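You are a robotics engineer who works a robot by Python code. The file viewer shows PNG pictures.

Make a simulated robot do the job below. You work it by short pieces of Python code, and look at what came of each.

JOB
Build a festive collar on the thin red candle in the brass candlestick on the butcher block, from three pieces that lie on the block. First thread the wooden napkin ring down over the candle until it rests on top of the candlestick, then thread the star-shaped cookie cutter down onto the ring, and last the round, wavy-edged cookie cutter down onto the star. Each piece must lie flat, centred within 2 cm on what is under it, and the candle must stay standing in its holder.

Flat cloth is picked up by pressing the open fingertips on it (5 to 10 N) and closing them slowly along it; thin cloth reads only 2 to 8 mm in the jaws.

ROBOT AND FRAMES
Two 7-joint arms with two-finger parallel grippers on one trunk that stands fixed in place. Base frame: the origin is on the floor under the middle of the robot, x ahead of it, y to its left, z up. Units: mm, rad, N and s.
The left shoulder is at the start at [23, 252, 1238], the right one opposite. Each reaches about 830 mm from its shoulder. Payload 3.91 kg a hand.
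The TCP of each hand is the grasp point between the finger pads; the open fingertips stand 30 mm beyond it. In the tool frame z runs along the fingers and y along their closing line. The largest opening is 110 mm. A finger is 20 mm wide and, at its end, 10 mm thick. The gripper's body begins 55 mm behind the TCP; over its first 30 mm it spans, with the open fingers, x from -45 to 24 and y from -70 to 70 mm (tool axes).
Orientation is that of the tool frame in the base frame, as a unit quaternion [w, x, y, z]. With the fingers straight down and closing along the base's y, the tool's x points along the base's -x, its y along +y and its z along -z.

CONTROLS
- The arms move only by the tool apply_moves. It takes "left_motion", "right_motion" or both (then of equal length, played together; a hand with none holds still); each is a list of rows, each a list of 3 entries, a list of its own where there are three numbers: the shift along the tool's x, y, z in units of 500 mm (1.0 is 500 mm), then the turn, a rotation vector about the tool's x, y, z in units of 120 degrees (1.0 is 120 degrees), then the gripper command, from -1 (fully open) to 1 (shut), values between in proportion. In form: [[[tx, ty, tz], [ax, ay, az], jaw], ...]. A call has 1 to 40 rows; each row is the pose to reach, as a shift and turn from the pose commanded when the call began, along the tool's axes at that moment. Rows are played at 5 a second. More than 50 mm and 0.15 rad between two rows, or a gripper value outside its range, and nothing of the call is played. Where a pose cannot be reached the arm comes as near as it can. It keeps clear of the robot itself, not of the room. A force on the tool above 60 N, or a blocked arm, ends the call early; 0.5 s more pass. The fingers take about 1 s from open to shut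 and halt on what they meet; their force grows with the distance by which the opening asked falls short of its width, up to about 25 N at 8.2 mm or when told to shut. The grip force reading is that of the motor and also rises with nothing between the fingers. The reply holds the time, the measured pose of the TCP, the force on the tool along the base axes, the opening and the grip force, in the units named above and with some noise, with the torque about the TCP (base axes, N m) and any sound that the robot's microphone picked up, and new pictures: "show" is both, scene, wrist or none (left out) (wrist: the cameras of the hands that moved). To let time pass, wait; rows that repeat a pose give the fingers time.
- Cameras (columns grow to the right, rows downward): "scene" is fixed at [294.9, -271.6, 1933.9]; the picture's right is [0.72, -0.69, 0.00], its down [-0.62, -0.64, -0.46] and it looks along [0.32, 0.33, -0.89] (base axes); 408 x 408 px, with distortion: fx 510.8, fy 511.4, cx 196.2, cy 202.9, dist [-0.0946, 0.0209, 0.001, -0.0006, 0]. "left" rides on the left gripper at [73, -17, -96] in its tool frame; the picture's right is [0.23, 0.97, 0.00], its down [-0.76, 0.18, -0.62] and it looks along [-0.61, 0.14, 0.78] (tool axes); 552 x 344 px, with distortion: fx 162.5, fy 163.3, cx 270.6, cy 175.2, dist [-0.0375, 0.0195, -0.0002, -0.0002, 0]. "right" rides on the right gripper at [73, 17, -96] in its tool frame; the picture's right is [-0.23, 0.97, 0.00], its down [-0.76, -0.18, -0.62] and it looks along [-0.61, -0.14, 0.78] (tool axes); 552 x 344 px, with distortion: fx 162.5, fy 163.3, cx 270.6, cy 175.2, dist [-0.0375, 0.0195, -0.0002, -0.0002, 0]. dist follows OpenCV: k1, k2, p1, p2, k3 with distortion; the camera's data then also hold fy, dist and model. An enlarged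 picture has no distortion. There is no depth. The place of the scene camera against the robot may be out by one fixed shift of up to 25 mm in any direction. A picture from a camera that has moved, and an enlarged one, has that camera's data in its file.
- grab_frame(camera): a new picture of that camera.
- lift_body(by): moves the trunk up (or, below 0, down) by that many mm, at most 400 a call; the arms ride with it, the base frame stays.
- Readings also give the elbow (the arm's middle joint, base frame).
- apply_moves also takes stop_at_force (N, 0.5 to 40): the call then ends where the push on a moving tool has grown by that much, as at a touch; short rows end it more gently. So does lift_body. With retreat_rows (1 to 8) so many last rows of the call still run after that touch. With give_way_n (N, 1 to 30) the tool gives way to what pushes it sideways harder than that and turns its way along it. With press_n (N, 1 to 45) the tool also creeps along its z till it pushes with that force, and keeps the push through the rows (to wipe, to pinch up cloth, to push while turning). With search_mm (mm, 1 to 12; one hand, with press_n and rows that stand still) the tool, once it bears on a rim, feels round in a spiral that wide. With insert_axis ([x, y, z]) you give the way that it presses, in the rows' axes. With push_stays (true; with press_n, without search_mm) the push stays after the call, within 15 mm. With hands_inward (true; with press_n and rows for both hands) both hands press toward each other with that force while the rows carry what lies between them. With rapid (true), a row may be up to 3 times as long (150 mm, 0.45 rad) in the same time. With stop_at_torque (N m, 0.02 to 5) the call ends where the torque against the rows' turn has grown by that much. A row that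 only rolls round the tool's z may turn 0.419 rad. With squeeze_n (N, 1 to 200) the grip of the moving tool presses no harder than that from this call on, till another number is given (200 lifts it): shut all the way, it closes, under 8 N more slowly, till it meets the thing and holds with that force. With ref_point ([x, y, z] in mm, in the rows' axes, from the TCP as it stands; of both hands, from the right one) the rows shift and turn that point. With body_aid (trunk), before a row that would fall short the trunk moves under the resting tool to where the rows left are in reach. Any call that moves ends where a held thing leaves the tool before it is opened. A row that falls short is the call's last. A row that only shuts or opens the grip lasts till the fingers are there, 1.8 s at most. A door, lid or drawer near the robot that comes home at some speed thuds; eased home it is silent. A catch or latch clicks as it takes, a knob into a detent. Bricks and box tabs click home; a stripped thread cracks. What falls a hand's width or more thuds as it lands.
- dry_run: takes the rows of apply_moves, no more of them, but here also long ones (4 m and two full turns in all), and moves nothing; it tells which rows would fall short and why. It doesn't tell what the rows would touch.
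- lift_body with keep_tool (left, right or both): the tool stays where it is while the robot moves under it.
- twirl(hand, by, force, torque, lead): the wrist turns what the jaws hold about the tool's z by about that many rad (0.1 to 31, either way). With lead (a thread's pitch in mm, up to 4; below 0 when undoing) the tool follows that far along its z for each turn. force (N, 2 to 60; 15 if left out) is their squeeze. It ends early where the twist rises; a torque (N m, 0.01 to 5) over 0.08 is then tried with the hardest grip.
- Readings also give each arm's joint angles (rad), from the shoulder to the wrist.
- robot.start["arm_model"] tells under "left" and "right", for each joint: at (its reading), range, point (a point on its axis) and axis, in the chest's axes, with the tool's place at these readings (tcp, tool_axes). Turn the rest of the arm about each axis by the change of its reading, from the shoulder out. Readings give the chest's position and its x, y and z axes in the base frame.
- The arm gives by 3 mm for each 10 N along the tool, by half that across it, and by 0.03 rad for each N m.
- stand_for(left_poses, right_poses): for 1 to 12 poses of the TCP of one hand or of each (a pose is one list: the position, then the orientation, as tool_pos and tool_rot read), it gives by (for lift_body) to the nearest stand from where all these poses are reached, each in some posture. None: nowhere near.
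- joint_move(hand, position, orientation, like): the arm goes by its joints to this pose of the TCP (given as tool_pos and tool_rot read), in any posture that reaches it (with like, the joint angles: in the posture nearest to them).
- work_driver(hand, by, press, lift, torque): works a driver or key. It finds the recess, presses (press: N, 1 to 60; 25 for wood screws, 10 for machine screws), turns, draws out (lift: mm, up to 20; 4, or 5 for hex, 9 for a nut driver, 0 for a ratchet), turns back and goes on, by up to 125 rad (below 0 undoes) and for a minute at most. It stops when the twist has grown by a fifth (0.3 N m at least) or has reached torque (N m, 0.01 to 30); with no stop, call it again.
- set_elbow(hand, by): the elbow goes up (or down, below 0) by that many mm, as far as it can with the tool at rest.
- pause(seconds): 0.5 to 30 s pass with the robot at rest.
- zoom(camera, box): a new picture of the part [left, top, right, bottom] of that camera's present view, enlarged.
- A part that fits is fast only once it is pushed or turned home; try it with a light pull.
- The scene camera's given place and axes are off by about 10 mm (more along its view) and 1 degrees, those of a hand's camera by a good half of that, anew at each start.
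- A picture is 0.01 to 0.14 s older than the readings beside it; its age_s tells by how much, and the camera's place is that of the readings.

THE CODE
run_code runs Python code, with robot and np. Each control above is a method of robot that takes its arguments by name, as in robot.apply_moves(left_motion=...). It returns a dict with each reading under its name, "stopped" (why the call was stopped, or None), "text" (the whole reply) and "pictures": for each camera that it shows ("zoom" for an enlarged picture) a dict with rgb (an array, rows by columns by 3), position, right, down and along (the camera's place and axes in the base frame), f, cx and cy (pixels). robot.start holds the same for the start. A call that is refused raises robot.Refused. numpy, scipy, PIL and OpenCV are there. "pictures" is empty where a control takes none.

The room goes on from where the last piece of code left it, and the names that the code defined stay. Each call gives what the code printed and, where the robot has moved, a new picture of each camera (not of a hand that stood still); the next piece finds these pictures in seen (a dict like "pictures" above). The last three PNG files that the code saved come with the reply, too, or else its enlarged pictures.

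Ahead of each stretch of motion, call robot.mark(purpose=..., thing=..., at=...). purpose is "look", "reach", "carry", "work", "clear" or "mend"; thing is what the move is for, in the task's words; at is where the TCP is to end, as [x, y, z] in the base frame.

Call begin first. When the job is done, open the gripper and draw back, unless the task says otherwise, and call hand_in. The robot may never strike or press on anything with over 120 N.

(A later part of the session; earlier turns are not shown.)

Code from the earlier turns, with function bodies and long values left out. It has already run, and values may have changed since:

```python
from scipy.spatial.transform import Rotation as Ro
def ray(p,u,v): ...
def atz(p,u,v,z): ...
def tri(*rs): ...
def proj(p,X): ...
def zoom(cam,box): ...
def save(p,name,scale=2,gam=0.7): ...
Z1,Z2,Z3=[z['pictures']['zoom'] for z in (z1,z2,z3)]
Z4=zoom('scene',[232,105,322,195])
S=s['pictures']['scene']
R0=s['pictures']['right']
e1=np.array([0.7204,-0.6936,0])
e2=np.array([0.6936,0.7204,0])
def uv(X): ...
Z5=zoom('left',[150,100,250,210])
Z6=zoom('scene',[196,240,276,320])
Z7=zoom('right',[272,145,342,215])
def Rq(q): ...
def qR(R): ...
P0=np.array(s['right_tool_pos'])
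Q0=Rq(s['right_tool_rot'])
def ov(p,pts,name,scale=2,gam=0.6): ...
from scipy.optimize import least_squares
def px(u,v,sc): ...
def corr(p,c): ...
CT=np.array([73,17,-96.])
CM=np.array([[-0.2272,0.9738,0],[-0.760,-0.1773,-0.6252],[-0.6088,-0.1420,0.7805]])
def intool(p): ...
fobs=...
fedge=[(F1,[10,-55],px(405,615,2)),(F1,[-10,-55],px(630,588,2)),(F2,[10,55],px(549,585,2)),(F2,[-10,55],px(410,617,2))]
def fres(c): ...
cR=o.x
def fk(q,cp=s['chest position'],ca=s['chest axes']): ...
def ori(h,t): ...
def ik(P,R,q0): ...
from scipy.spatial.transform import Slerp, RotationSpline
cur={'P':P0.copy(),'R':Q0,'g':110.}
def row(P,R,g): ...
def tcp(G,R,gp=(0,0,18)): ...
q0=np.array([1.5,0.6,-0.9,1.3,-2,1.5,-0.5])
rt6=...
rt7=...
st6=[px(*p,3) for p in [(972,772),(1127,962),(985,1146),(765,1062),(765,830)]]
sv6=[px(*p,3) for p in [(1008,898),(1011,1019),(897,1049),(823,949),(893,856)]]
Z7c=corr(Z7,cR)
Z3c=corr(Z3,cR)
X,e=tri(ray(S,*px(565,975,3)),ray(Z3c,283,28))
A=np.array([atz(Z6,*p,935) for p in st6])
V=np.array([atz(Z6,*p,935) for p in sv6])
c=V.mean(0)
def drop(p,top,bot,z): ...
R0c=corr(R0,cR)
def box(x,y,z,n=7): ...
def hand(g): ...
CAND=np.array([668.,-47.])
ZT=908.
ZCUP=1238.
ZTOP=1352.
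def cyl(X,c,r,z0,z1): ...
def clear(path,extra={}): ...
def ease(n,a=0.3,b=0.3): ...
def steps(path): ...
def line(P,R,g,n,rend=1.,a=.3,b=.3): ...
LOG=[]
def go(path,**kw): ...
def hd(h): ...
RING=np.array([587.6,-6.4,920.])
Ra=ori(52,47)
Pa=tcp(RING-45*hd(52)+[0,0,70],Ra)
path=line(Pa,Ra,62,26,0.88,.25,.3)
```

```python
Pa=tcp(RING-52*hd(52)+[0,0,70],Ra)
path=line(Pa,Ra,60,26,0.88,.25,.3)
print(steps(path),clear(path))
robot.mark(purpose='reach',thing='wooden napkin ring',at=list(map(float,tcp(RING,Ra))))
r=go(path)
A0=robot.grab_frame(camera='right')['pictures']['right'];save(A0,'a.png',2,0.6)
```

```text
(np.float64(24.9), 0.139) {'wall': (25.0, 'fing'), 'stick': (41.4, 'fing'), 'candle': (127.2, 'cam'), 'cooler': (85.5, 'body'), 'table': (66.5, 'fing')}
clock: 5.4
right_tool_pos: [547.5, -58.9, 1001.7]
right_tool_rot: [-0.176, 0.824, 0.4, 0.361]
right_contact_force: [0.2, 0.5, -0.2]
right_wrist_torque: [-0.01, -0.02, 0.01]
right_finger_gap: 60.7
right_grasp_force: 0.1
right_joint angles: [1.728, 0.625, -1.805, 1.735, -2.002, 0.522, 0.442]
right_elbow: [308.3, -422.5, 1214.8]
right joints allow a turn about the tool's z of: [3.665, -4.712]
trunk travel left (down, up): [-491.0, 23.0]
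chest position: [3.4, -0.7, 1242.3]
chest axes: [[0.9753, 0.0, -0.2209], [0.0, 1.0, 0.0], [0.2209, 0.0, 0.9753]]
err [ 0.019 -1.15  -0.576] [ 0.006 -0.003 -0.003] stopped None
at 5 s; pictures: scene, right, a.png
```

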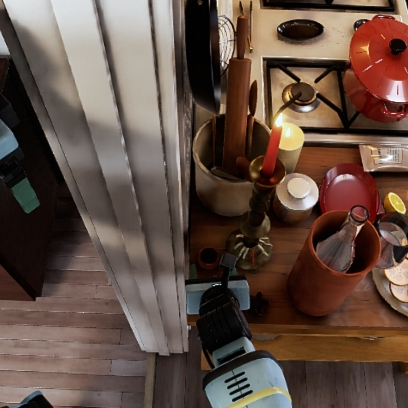

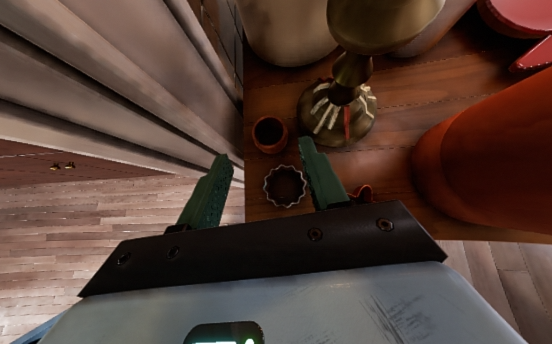

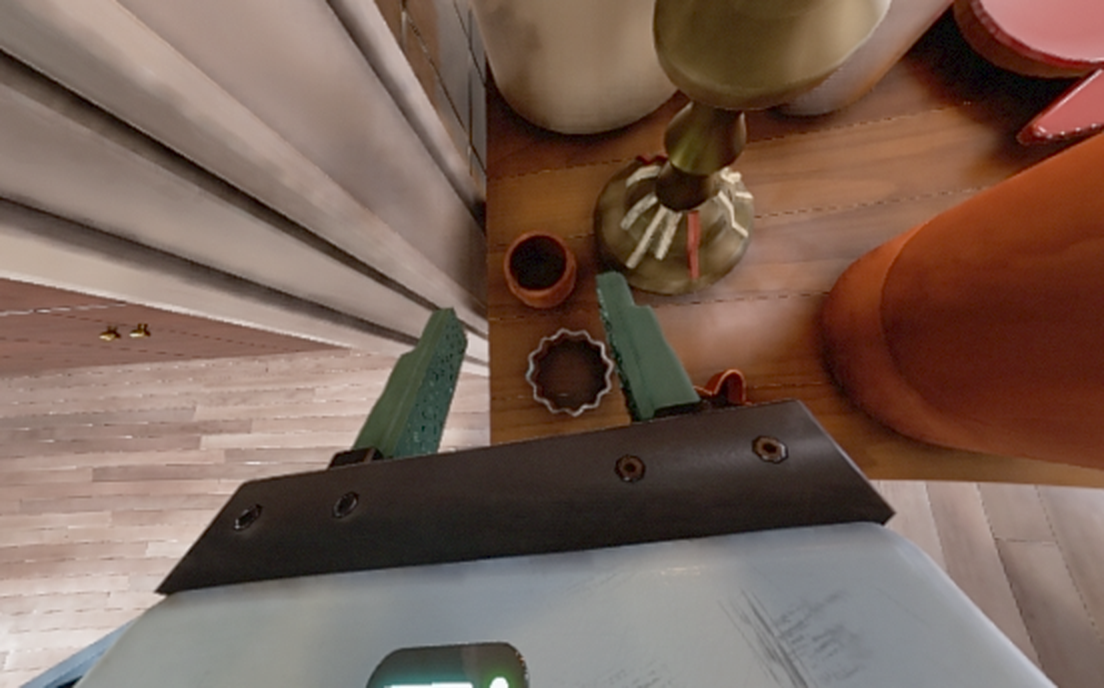

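```python
Pm=np.array(r['right_tool_pos']);Rm=Rq(r['right_tool_rot'])
print('cam in tool',Rm.inv().apply(A0['position']-Pm),[Rm.inv().apply(A0[k]) for k in('right','down','along')])
A1=zoom('right',[235,105,385,212]);save(A1,'a.png',3,0.55)
A2=zoom('right',[195,130,345,228])
def tpts(p,pts):
    M=np.c_[p['right'],p['down'],p['along']];T=M@CM
    return (np.array(pts)-CT)@T.T+p['position']
def tpose(p):
    M=np.c_[p['right'],p['down'],p['along']];T=Ro.from_matrix(M@CM);return p['position']-T.apply(CT),T
print(tpose(A0)[0],cur['P'],(tpose(A0)[1]*cur['R'].inv()).as_rotvec())
ov(corr(A2,cR),tpts(A2,[[x,y,z] for x in(-10,10) for y in(-30.3,30.3) for z in(30,20,10,0,-10,-20,-30)]),'b.png')
Z8=zoom('scene',[170,230,290,350]);ov(Z8,tpts(A2,[[10,y,z] for y in(-30.3,30.3) for z in(30,10,-10)]+[[24,70,-55],[24,-70,-55],CT]),'c.png',3,0.5)
```

```text
cam in tool [ 73.052  17.133 -94.303] [array([-0.225,  0.974, -0.   ]), array([-0.761, -0.176, -0.624]), array([-0.608, -0.14 ,  0.781])]
[ 548.634  -58.012 1000.578] [ 547.481  -57.75  1002.276] [ 0.005 -0.005 -0.002]
at 5 s; pictures: a.png, b.png, c.png
```

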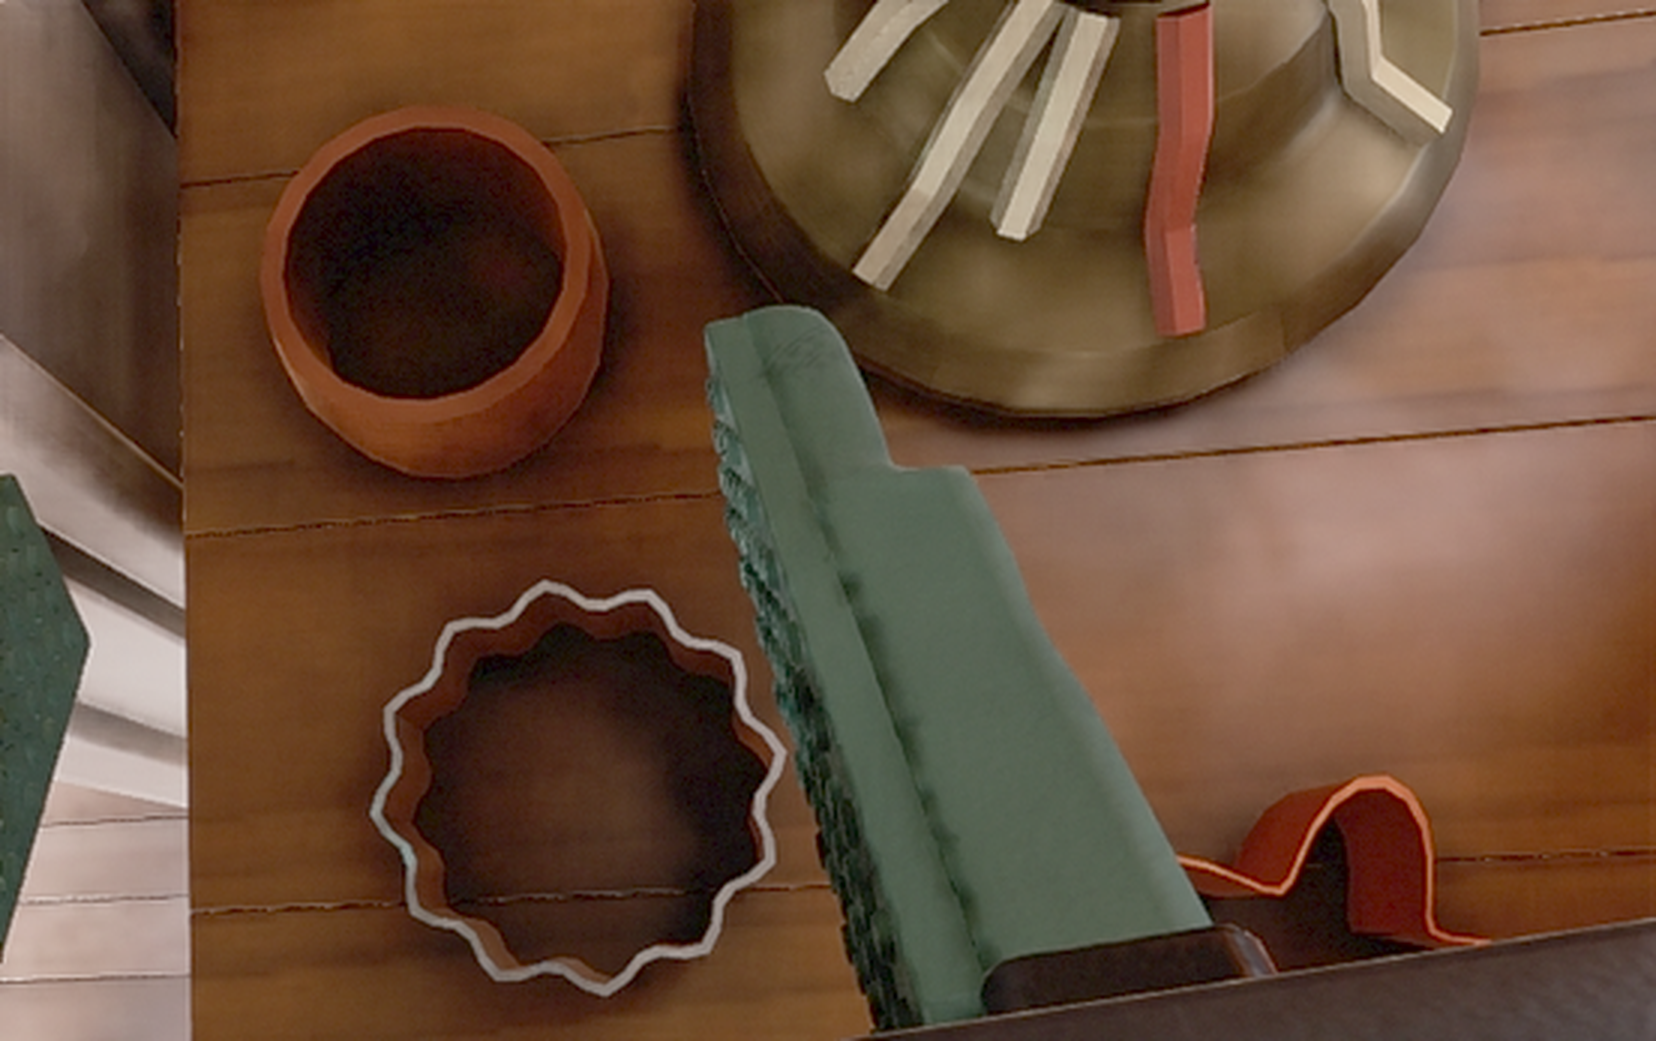

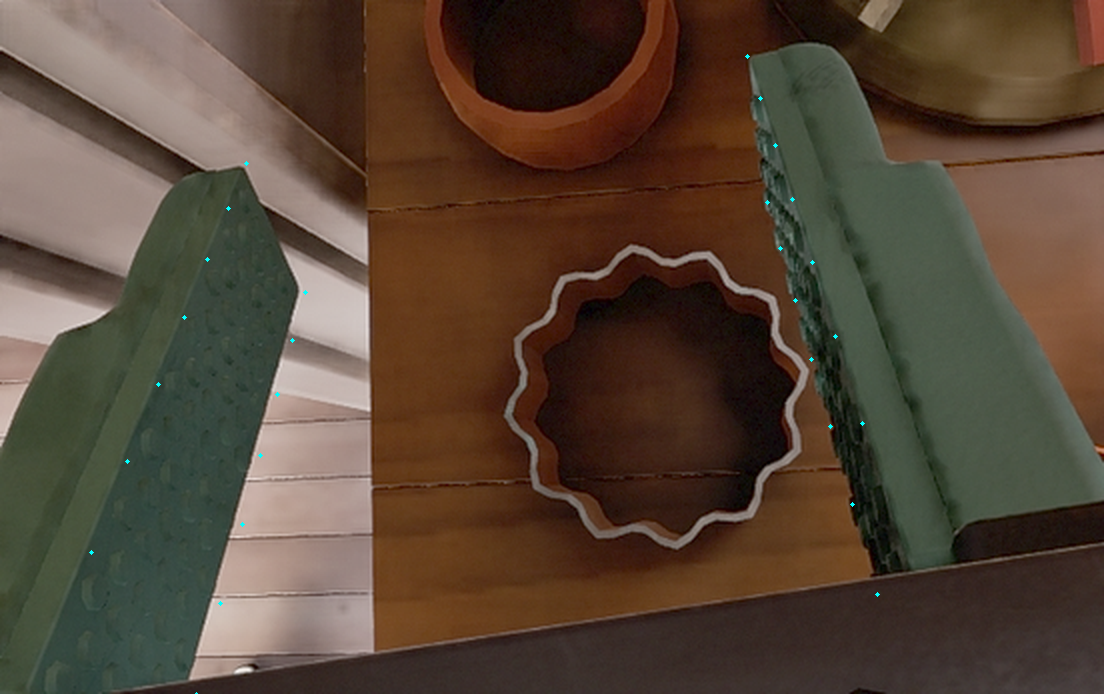

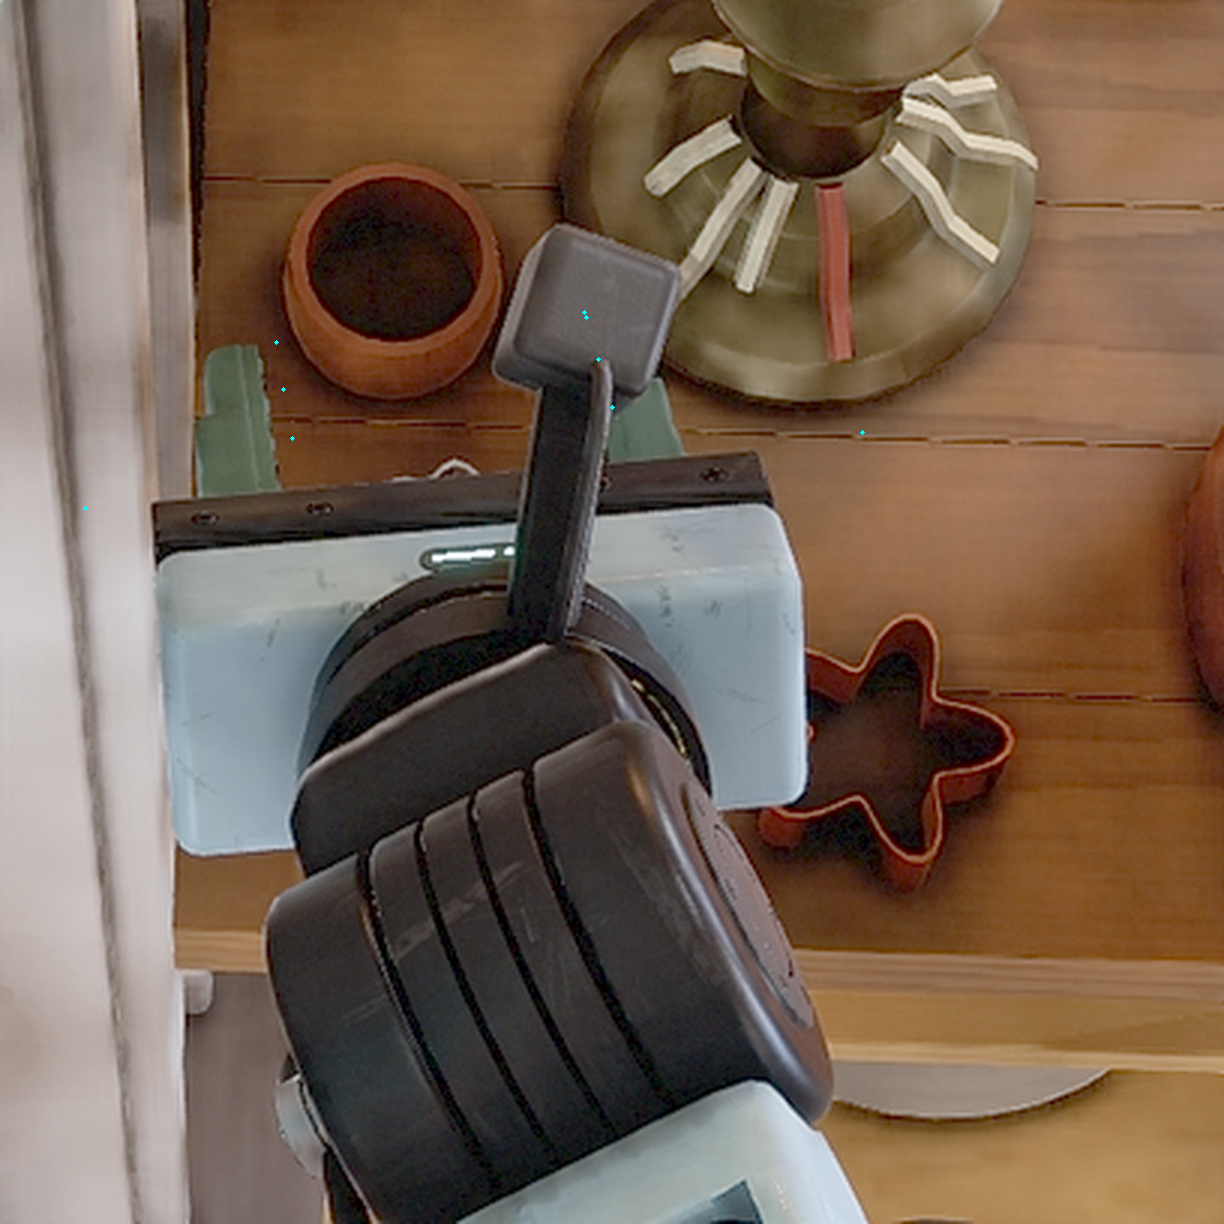

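```python
CT=np.array([72.4,17.1,-94.3])
rtA=[px(*p,3) for p in [(547,584),(650,595),(735,657),(783,753),(770,860),(710,949),(604,992),(499,976),(415,909),(376,812),(391,713),(452,628)]]
fobs2=fobs+[(A2,[10,-30.3,30],px(241,165,2)),(A2,[-10,-30.3,30],px(300,291,2)),(A2,[10,30.3,30],px(750,55,2))]
fedge2=fedge+[(A2,[10,-30.3],px(25,690,2)),(A2,[-10,-30.3],px(190,678,2)),(A2,[10,30.3],px(907,560,2))]
def fres(c,dy=0):
    r=[]
    for p,X,w in fobs2: r+=list(proj(corr(intool(p),c),np.array(X,float)+[0,np.sign(X[1])*dy,0])[0]-w)
    for p,X,w in fedge2:
        a,b=proj(corr(intool(p),c),np.array([X+[30],X+[-30]],float)+[0,np.sign(X[1])*dy,0]);d=(b-a)/np.linalg.norm(b-a);e=w-a
        r.append(d[0]*e[1]-d[1]*e[0])
    return np.array(r)/2
OBS=[]  # (name, view id, pic, px)
A6=np.array([atz(Z6,*p,930) for p in rt6]);B7=np.array([atz(Z7c,*p,930) for p in rt7])
for i in range(12):
    j=np.linalg.norm(B7-A6[i],axis=1).argmin()
    OBS+=[(f'r{i}','S',Z6,rt6[i]),(f'r{i}',0,Z7,rt7[j]),(f'r{i}',1,A1,rtA[i])]
OBS+=[('ring','S',Z6,px(197,238,3)),('ring',0,Z7,px(717,206,2)),('ring',1,A1,px(426,263,3)),
('s0','S',Z6,st6[0]),('s0',1,A1,px(1378,775,3)),('s0',0,Z7,px(405,310,2)),('s4','S',Z6,st6[4]),('s4',0,Z7,px(430,249,2)),('s3','S',Z6,st6[3]),('s3',0,Z7,px(365,216,2)),
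('v4','S',Z6,sv6[4]),('v4',1,A1,px(1280,891,3)),('v4',0,Z7,px(398,277,2)),('v0','S',Z6,sv6[0]),('v0',1,A1,px(1433,935,3)),
('red','S',Z6,px(869,388,3)),('red',1,A1,px(1181,334,3)),('red',0,Z7,px(530,334,2)),
('w1','S',Z6,px(601,305,3)),('w1',1,A1,px(872,280,3)),('w1',0,Z7,px(610,282,2)),
('w2','S',Z6,px(725,285,3)),('w2',1,A1,px(1012,237,3)),('w2',0,Z7,px(588,321,2)),
('corner','S',S,px(565,975,3)),('corner',0,Z3,(283,28)),
('jamb','S',S,px(565,1055,3)),('jamb',0,R0,px(594,192,2))]
TOBS=[(1,A1,[10,-30.3,30],Z8,px(260,346,3))]
def bundle():
    names=sorted({o[0] for o in OBS});views=sorted({o[1] for o in OBS if o[1]!='S'})
    X0=[tri(*[ray(p if v=='S' else corr(p,cR),*w) for n,v,p,w in OBS if n==m])[0] for m in names]
    nv=len(views)
    def un(x): return x[:6],x[6:12],x[12],dict(zip(views,x[13:13+6*nv].reshape(-1,6))),dict(zip(names,x[13+6*nv:].reshape(-1,3)))
    def f(x):
        c,cs,dy,V,X=un(x);r=[]
        for n,v,p,w in OBS:
            q=corr(p,cs) if v=='S' else corr(corr(p,V[v]),c)
            r+=list((proj(q,X[n])[0]-w)/(2 if n in('corner','jamb') else 1))
        for v,p,T,z,w in TOBS: r+=list(proj(corr(z,cs),tpts(corr(p,V[v]),[T]))[0]-w)
        return np.r_[r,fres(c,dy),X['jamb'][2]/3,dy/.7,c[:3]/4,c[3:]/.007,cs[:3]/12,cs[3:]/.012,np.concatenate([np.r_[v[:3]/.5,v[3:]/.002] for v in V.values()])]
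    o=least_squares(f,np.r_[cR,np.zeros(7+6*nv),np.ravel(X0)],x_scale='jac');sd=np.sqrt(np.diag(np.linalg.inv(o.jac.T@o.jac)))
    print('rms',np.sqrt(np.mean(o.fun**2)),np.abs(o.fun).max());return un(o.x),un(sd)
(cR,cS,dy,VW,XP),sd=bundle();print(cR,cS,dy,VW)
for n in XP:
    if n[0]!='r' or n in('ring','red','r0'): print(n,XP[n],sd[4][n])
RT=np.array([XP[f'r{i}'] for i in range(12)]);print('round',RT.mean(0),np.linalg.norm(RT-RT.mean(0),axis=1).mean(),np.degrees(np.arctan2(*(RT-RT.mean(0))[:,1::-1].T)))
def cam(p,v=None): return corr(p,cS) if v=='S' else corr(corr(p,VW[v]) if v in VW else p,cR)
print('edge',[uv(atz(cam(A1,1),*px(*p,3),908)) for p in[(176,10),(190,1030)]],uv(XP['ring']),uv(XP['jamb']))
def circ(c,r,z,n=36):
    a=np.arange(n)*2*np.pi/n;return np.c_[c[0]+r*np.cos(a),c[1]+r*np.sin(a),np.full(n,z)]
c=XP['ring'];zt=RT.mean(0)[2]-20.5
pts=np.vstack([circ(c,18.1,c[2]),circ(c,22.7,(c[2]+zt)/2),circ(c,20.7,zt),RT,RT-[0,0,20.5]])
ov(cam(A1,1),pts,'a.png',2,.5);ov(cam(Z7,0),pts,'b.png',3,.5)
```

```text
rms 0.4697263962019421 1.7430963447259842
[ 4.939 -1.545  1.419  0.008  0.005  0.004] [  5.672  -1.713 -18.421   0.001  -0.004  -0.01 ] 0.9435157281395437 {0: array([ 0.041, -0.002,  0.08 ,  0.   , -0.   ,  0.   ]), 1: array([-0.033,  0.045, -0.035,  0.   ,  0.   ,  0.   ])}
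corner [463.77  -73.976 897.168] [ 6.062  2.375 13.207]
jamb [536.753  18.719   0.004] [8.141 8.224 2.999]
r0 [571.581 -45.14  919.637] [0.811 0.821 2.117]
red [649.072 -83.813 914.243] [1.392 0.801 2.639]
ring [592.837  -4.843 923.639] [0.927 1.01  2.145]
s0 [ 616.941 -133.896  922.29 ] [0.975 0.791 1.93 ]
s3 [ 566.678 -142.684  921.406] [1.162 0.832 2.788]
s4 [ 590.489 -119.771  919.452] [1.213 0.841 2.828]
v0 [ 607.032 -149.437  921.697] [0.92  0.841 1.906]
v4 [ 600.059 -134.562  921.263] [0.89  0.777 1.88 ]
w1 [631.457 -48.512 911.483] [1.378 0.953 3.003]
w2 [643.735 -60.027 919.446] [1.47  0.888 2.903]
round [554.798 -65.261 920.356] 25.883425786628948 [  50.169   20.601   -9.598  -39.387  -69.503  -98.916 -130.313 -159.76
  170.149  140.817  111.223   80.635]
edge [array([392.3, 460. , 908. ]), array([389.2, 309.1, 908. ])] [430.4 407.7 923.6] [373.7 385.8   0. ]
at 5 s; pictures: a.png, b.png
```

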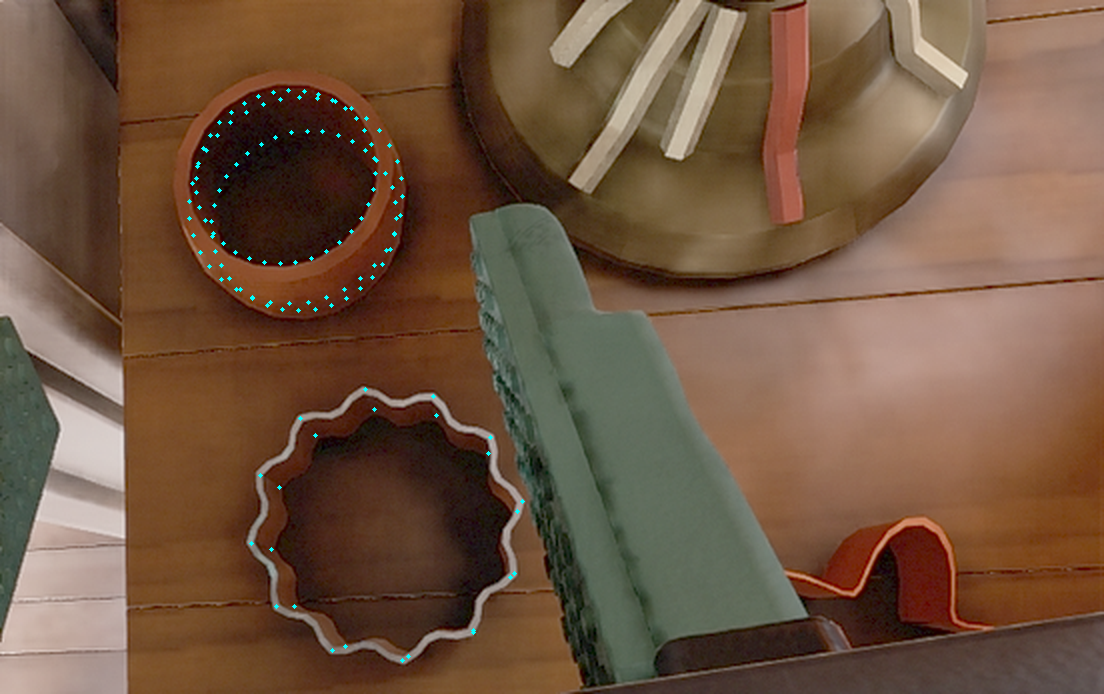

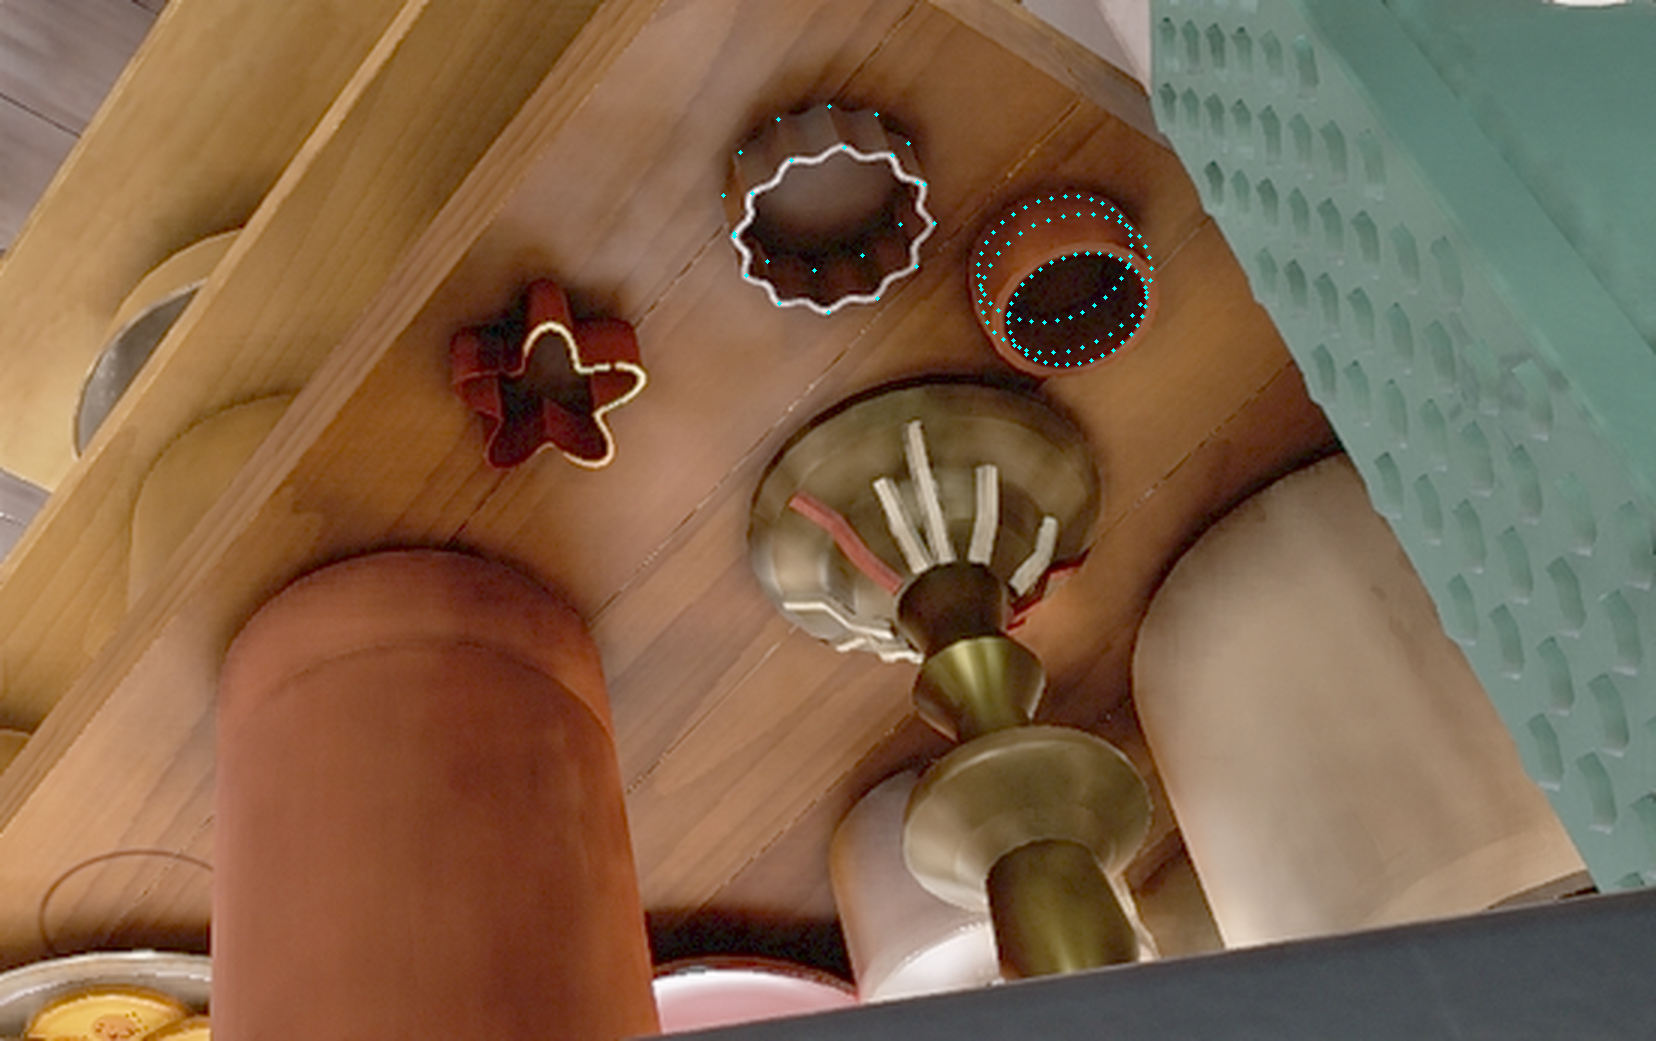

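```python
def fitc(X):
    X=np.array(X)[:,:2];a=np.linalg.lstsq(np.c_[2*X,np.ones(len(X))],(X**2).sum(1),rcond=None)[0];r=np.sqrt(a[2]+a[:2]@a[:2]);return a[:2],round(r,2),round(np.std(np.linalg.norm(X-a[:2],axis=1)),2)
ZT=899.
b=fitc([atz(cam(A1,1),*px(*p,3),900) for p in [(690,90),(697,165),(760,275),(880,380),(985,415),(1100,420),(1200,400),(1290,362),(1420,250),(1465,160),(1480,50)]]);print('foot',b,b[0]-XP['ring'][:2],np.linalg.norm(b[0]-XP['ring'][:2]))
print(fitc([atz(cam(Z8,'S'),*px(*p,3),900) for p in [(563,170),(585,75),(640,10),(572,222),(690,375),(800,406),(900,385),(985,320),(1025,245),(1037,170),(1005,60)]]))
def vx(*rs):
    A=np.zeros((2,2));b=np.zeros(2)
    for o,d in rs:
        n=np.array([-d[1],d[0]]);n/=np.linalg.norm(n);A+=np.outer(n,n);b+=n*(n@o[:2])
    return np.r_[np.linalg.solve(A,b),0]
print('casing',uv(vx(ray(cam(A1,1),*px(30,365,3)),ray(cam(Z8,'S'),*px(150,300,3)))),uv(vx(ray(cam(A1,1),*px(110,55,3)),ray(cam(Z8,'S'),*px(187,100,3)))))
print('cams',uv(cam(A1,1)['position']),uv(cam(Z8,'S')['position']))
for w in [(65,0),(150,0),(325,0),(365,0),(400,0)]:
    print(w,uv(atz(cam(A0,1),*px(*w,2),950)))
CAND=b[0]
def onaxis(p,w,c):
    o,d=ray(p,*w);t=(c-o[:2])@d[:2]/(d[:2]@d[:2]);return o+t*d
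print('cup',onaxis(cam(Z4,'S'),px(318,600,2),CAND),'top',onaxis(cam(Z4,'S'),px(410,213,2),CAND))
```

```text
foot (array([677.827, -46.305]), np.float64(53.1), np.float64(0.29)) [ 84.991 -41.462] 94.56472860541027
(array([678.395, -45.299]), np.float64(52.5), np.float64(0.95))
casing [378.4 396.8   0. ] [385.1 448.3   0. ]
cams [ 459.2  320.7 1117.3] [ 406.5    1.9 1951. ]
(65, 0) [ 64.5 661.8 950. ]
(150, 0) [138.2 650.9 950. ]
(325, 0) [289.  617.7 950. ]
(365, 0) [321.1 609.1 950. ]
(400, 0) [348.2 601.5 950. ]
cup [ 677.586  -45.91  1229.324] top [ 677.435  -45.664 1349.686]
at 5 s; pictures: none, as the robot has not moved
```

```python
ZCUP=1229.;ZTOP=1350.
gp=np.array([-3,0,23.]);Rg=ori(48,49);G=np.array([592.8,-4.8,912.3])
Pg=tcp(G,Rg,gp)
ex={'round':(RT.mean(0)[:2],27,ZT,921),'star':(np.array([593,-146]),28,ZT,921),'ring':(G[:2],24,ZT,924)}
path=line(Pg+[0,0,26]-6*hd(48),Rg,56,8,1,.3,.4)
print(steps(path),clear(path,ex),clear([(Pg,Rg,56)],ex))
robot.mark(purpose='reach',thing='wooden napkin ring',at=list(map(float,Pg)))
r=go(path)
B1=zoom('right',[195,130,345,228])
c=XP['ring'];pts=np.vstack([circ(c,18.7,c[2]),circ(c,24,911.3),RT])
ov(cam(B1),pts,'a.png',3,.5)
```

```text
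(np.float64(12.9), 0.015) {'wall': (2.8, 'fing'), 'stick': (13.4, 'fing'), 'candle': (130.1, 'cam'), 'cooler': (85.4, 'body'), 'table': (29.4, 'fing'), 'round': (29.8, 'fing'), 'star': (36.8, 'body'), 'ring': (6.3, 'fing')} {'wall': (2.6, 'fing'), 'stick': (2.4, 'fing'), 'candle': (159.1, 'cam'), 'cooler': (88.0, 'body'), 'table': (3.4, 'fing'), 'round': (10.8, 'body'), 'star': (11.1, 'body'), 'ring': (4.0, 'fing')}
clock: 7.5
right_tool_pos: [578.6, -18.8, 956.3]
right_tool_rot: [-0.169, 0.832, 0.369, 0.379]
right_contact_force: [0.2, 0.5, 0.5]
right_wrist_torque: [0.0, 0.01, 0.02]
right_finger_gap: 57.7
right_grasp_force: 0.1
right_joint angles: [1.588, 0.468, -1.749, 1.536, -2.183, 0.503, 0.565]
right_elbow: [325.1, -377.0, 1171.5]
right joints allow a turn about the tool's z of: [3.491, -4.712]
trunk travel left (down, up): [-491.0, 23.0]
chest position: [3.2, -0.7, 1242.3]
chest axes: [[0.9753, 0.0, -0.2207], [0.0, 1.0, 0.0], [0.2207, 0.0, 0.9753]]
err [0.113 1.896 0.647] [ 0.001  0.001 -0.002] stopped None
at 7 s; pictures: scene, right, a.png
```

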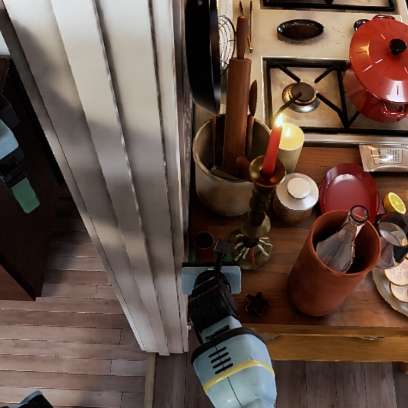

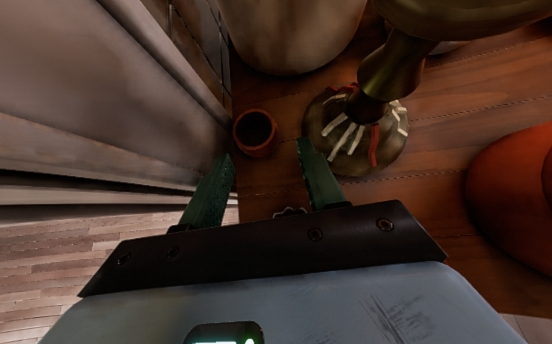

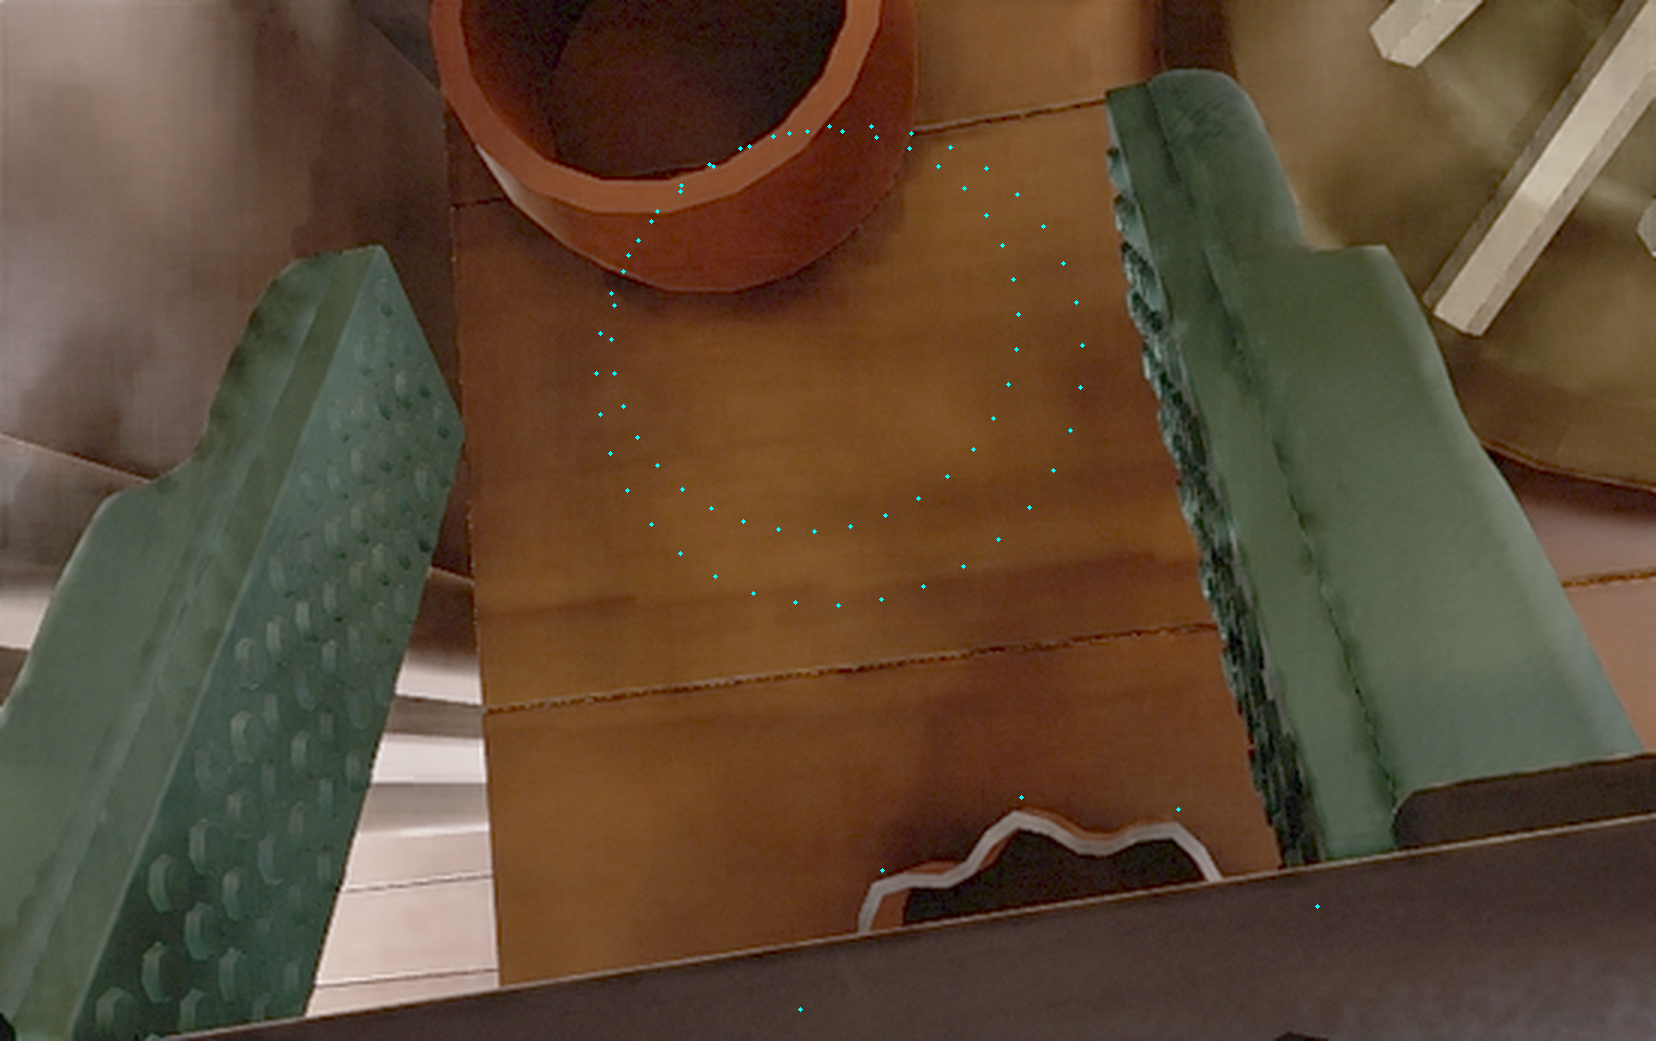

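```python
B2=zoom('right',[205,90,345,177]);ov(cam(B2),[XP['w1'],XP['w2'],XP['red']],'a.png',3,.5)
Z9=zoom('scene',[170,210,280,320]);ov(cam(Z9,'S'),[XP[k] for k in('w1','w2','red','s0','s3','s4','v0','v4')],'b.png',3,.5)
B0=robot.grab_frame(camera='right')['pictures']['right'];ov(cam(B0),list(circ(CAND,53,900))+[XP['w1'],XP['w2'],XP['red']],'c.png',3,.5)
```

```text
at 7 s; pictures: a.png, b.png, c.png
```

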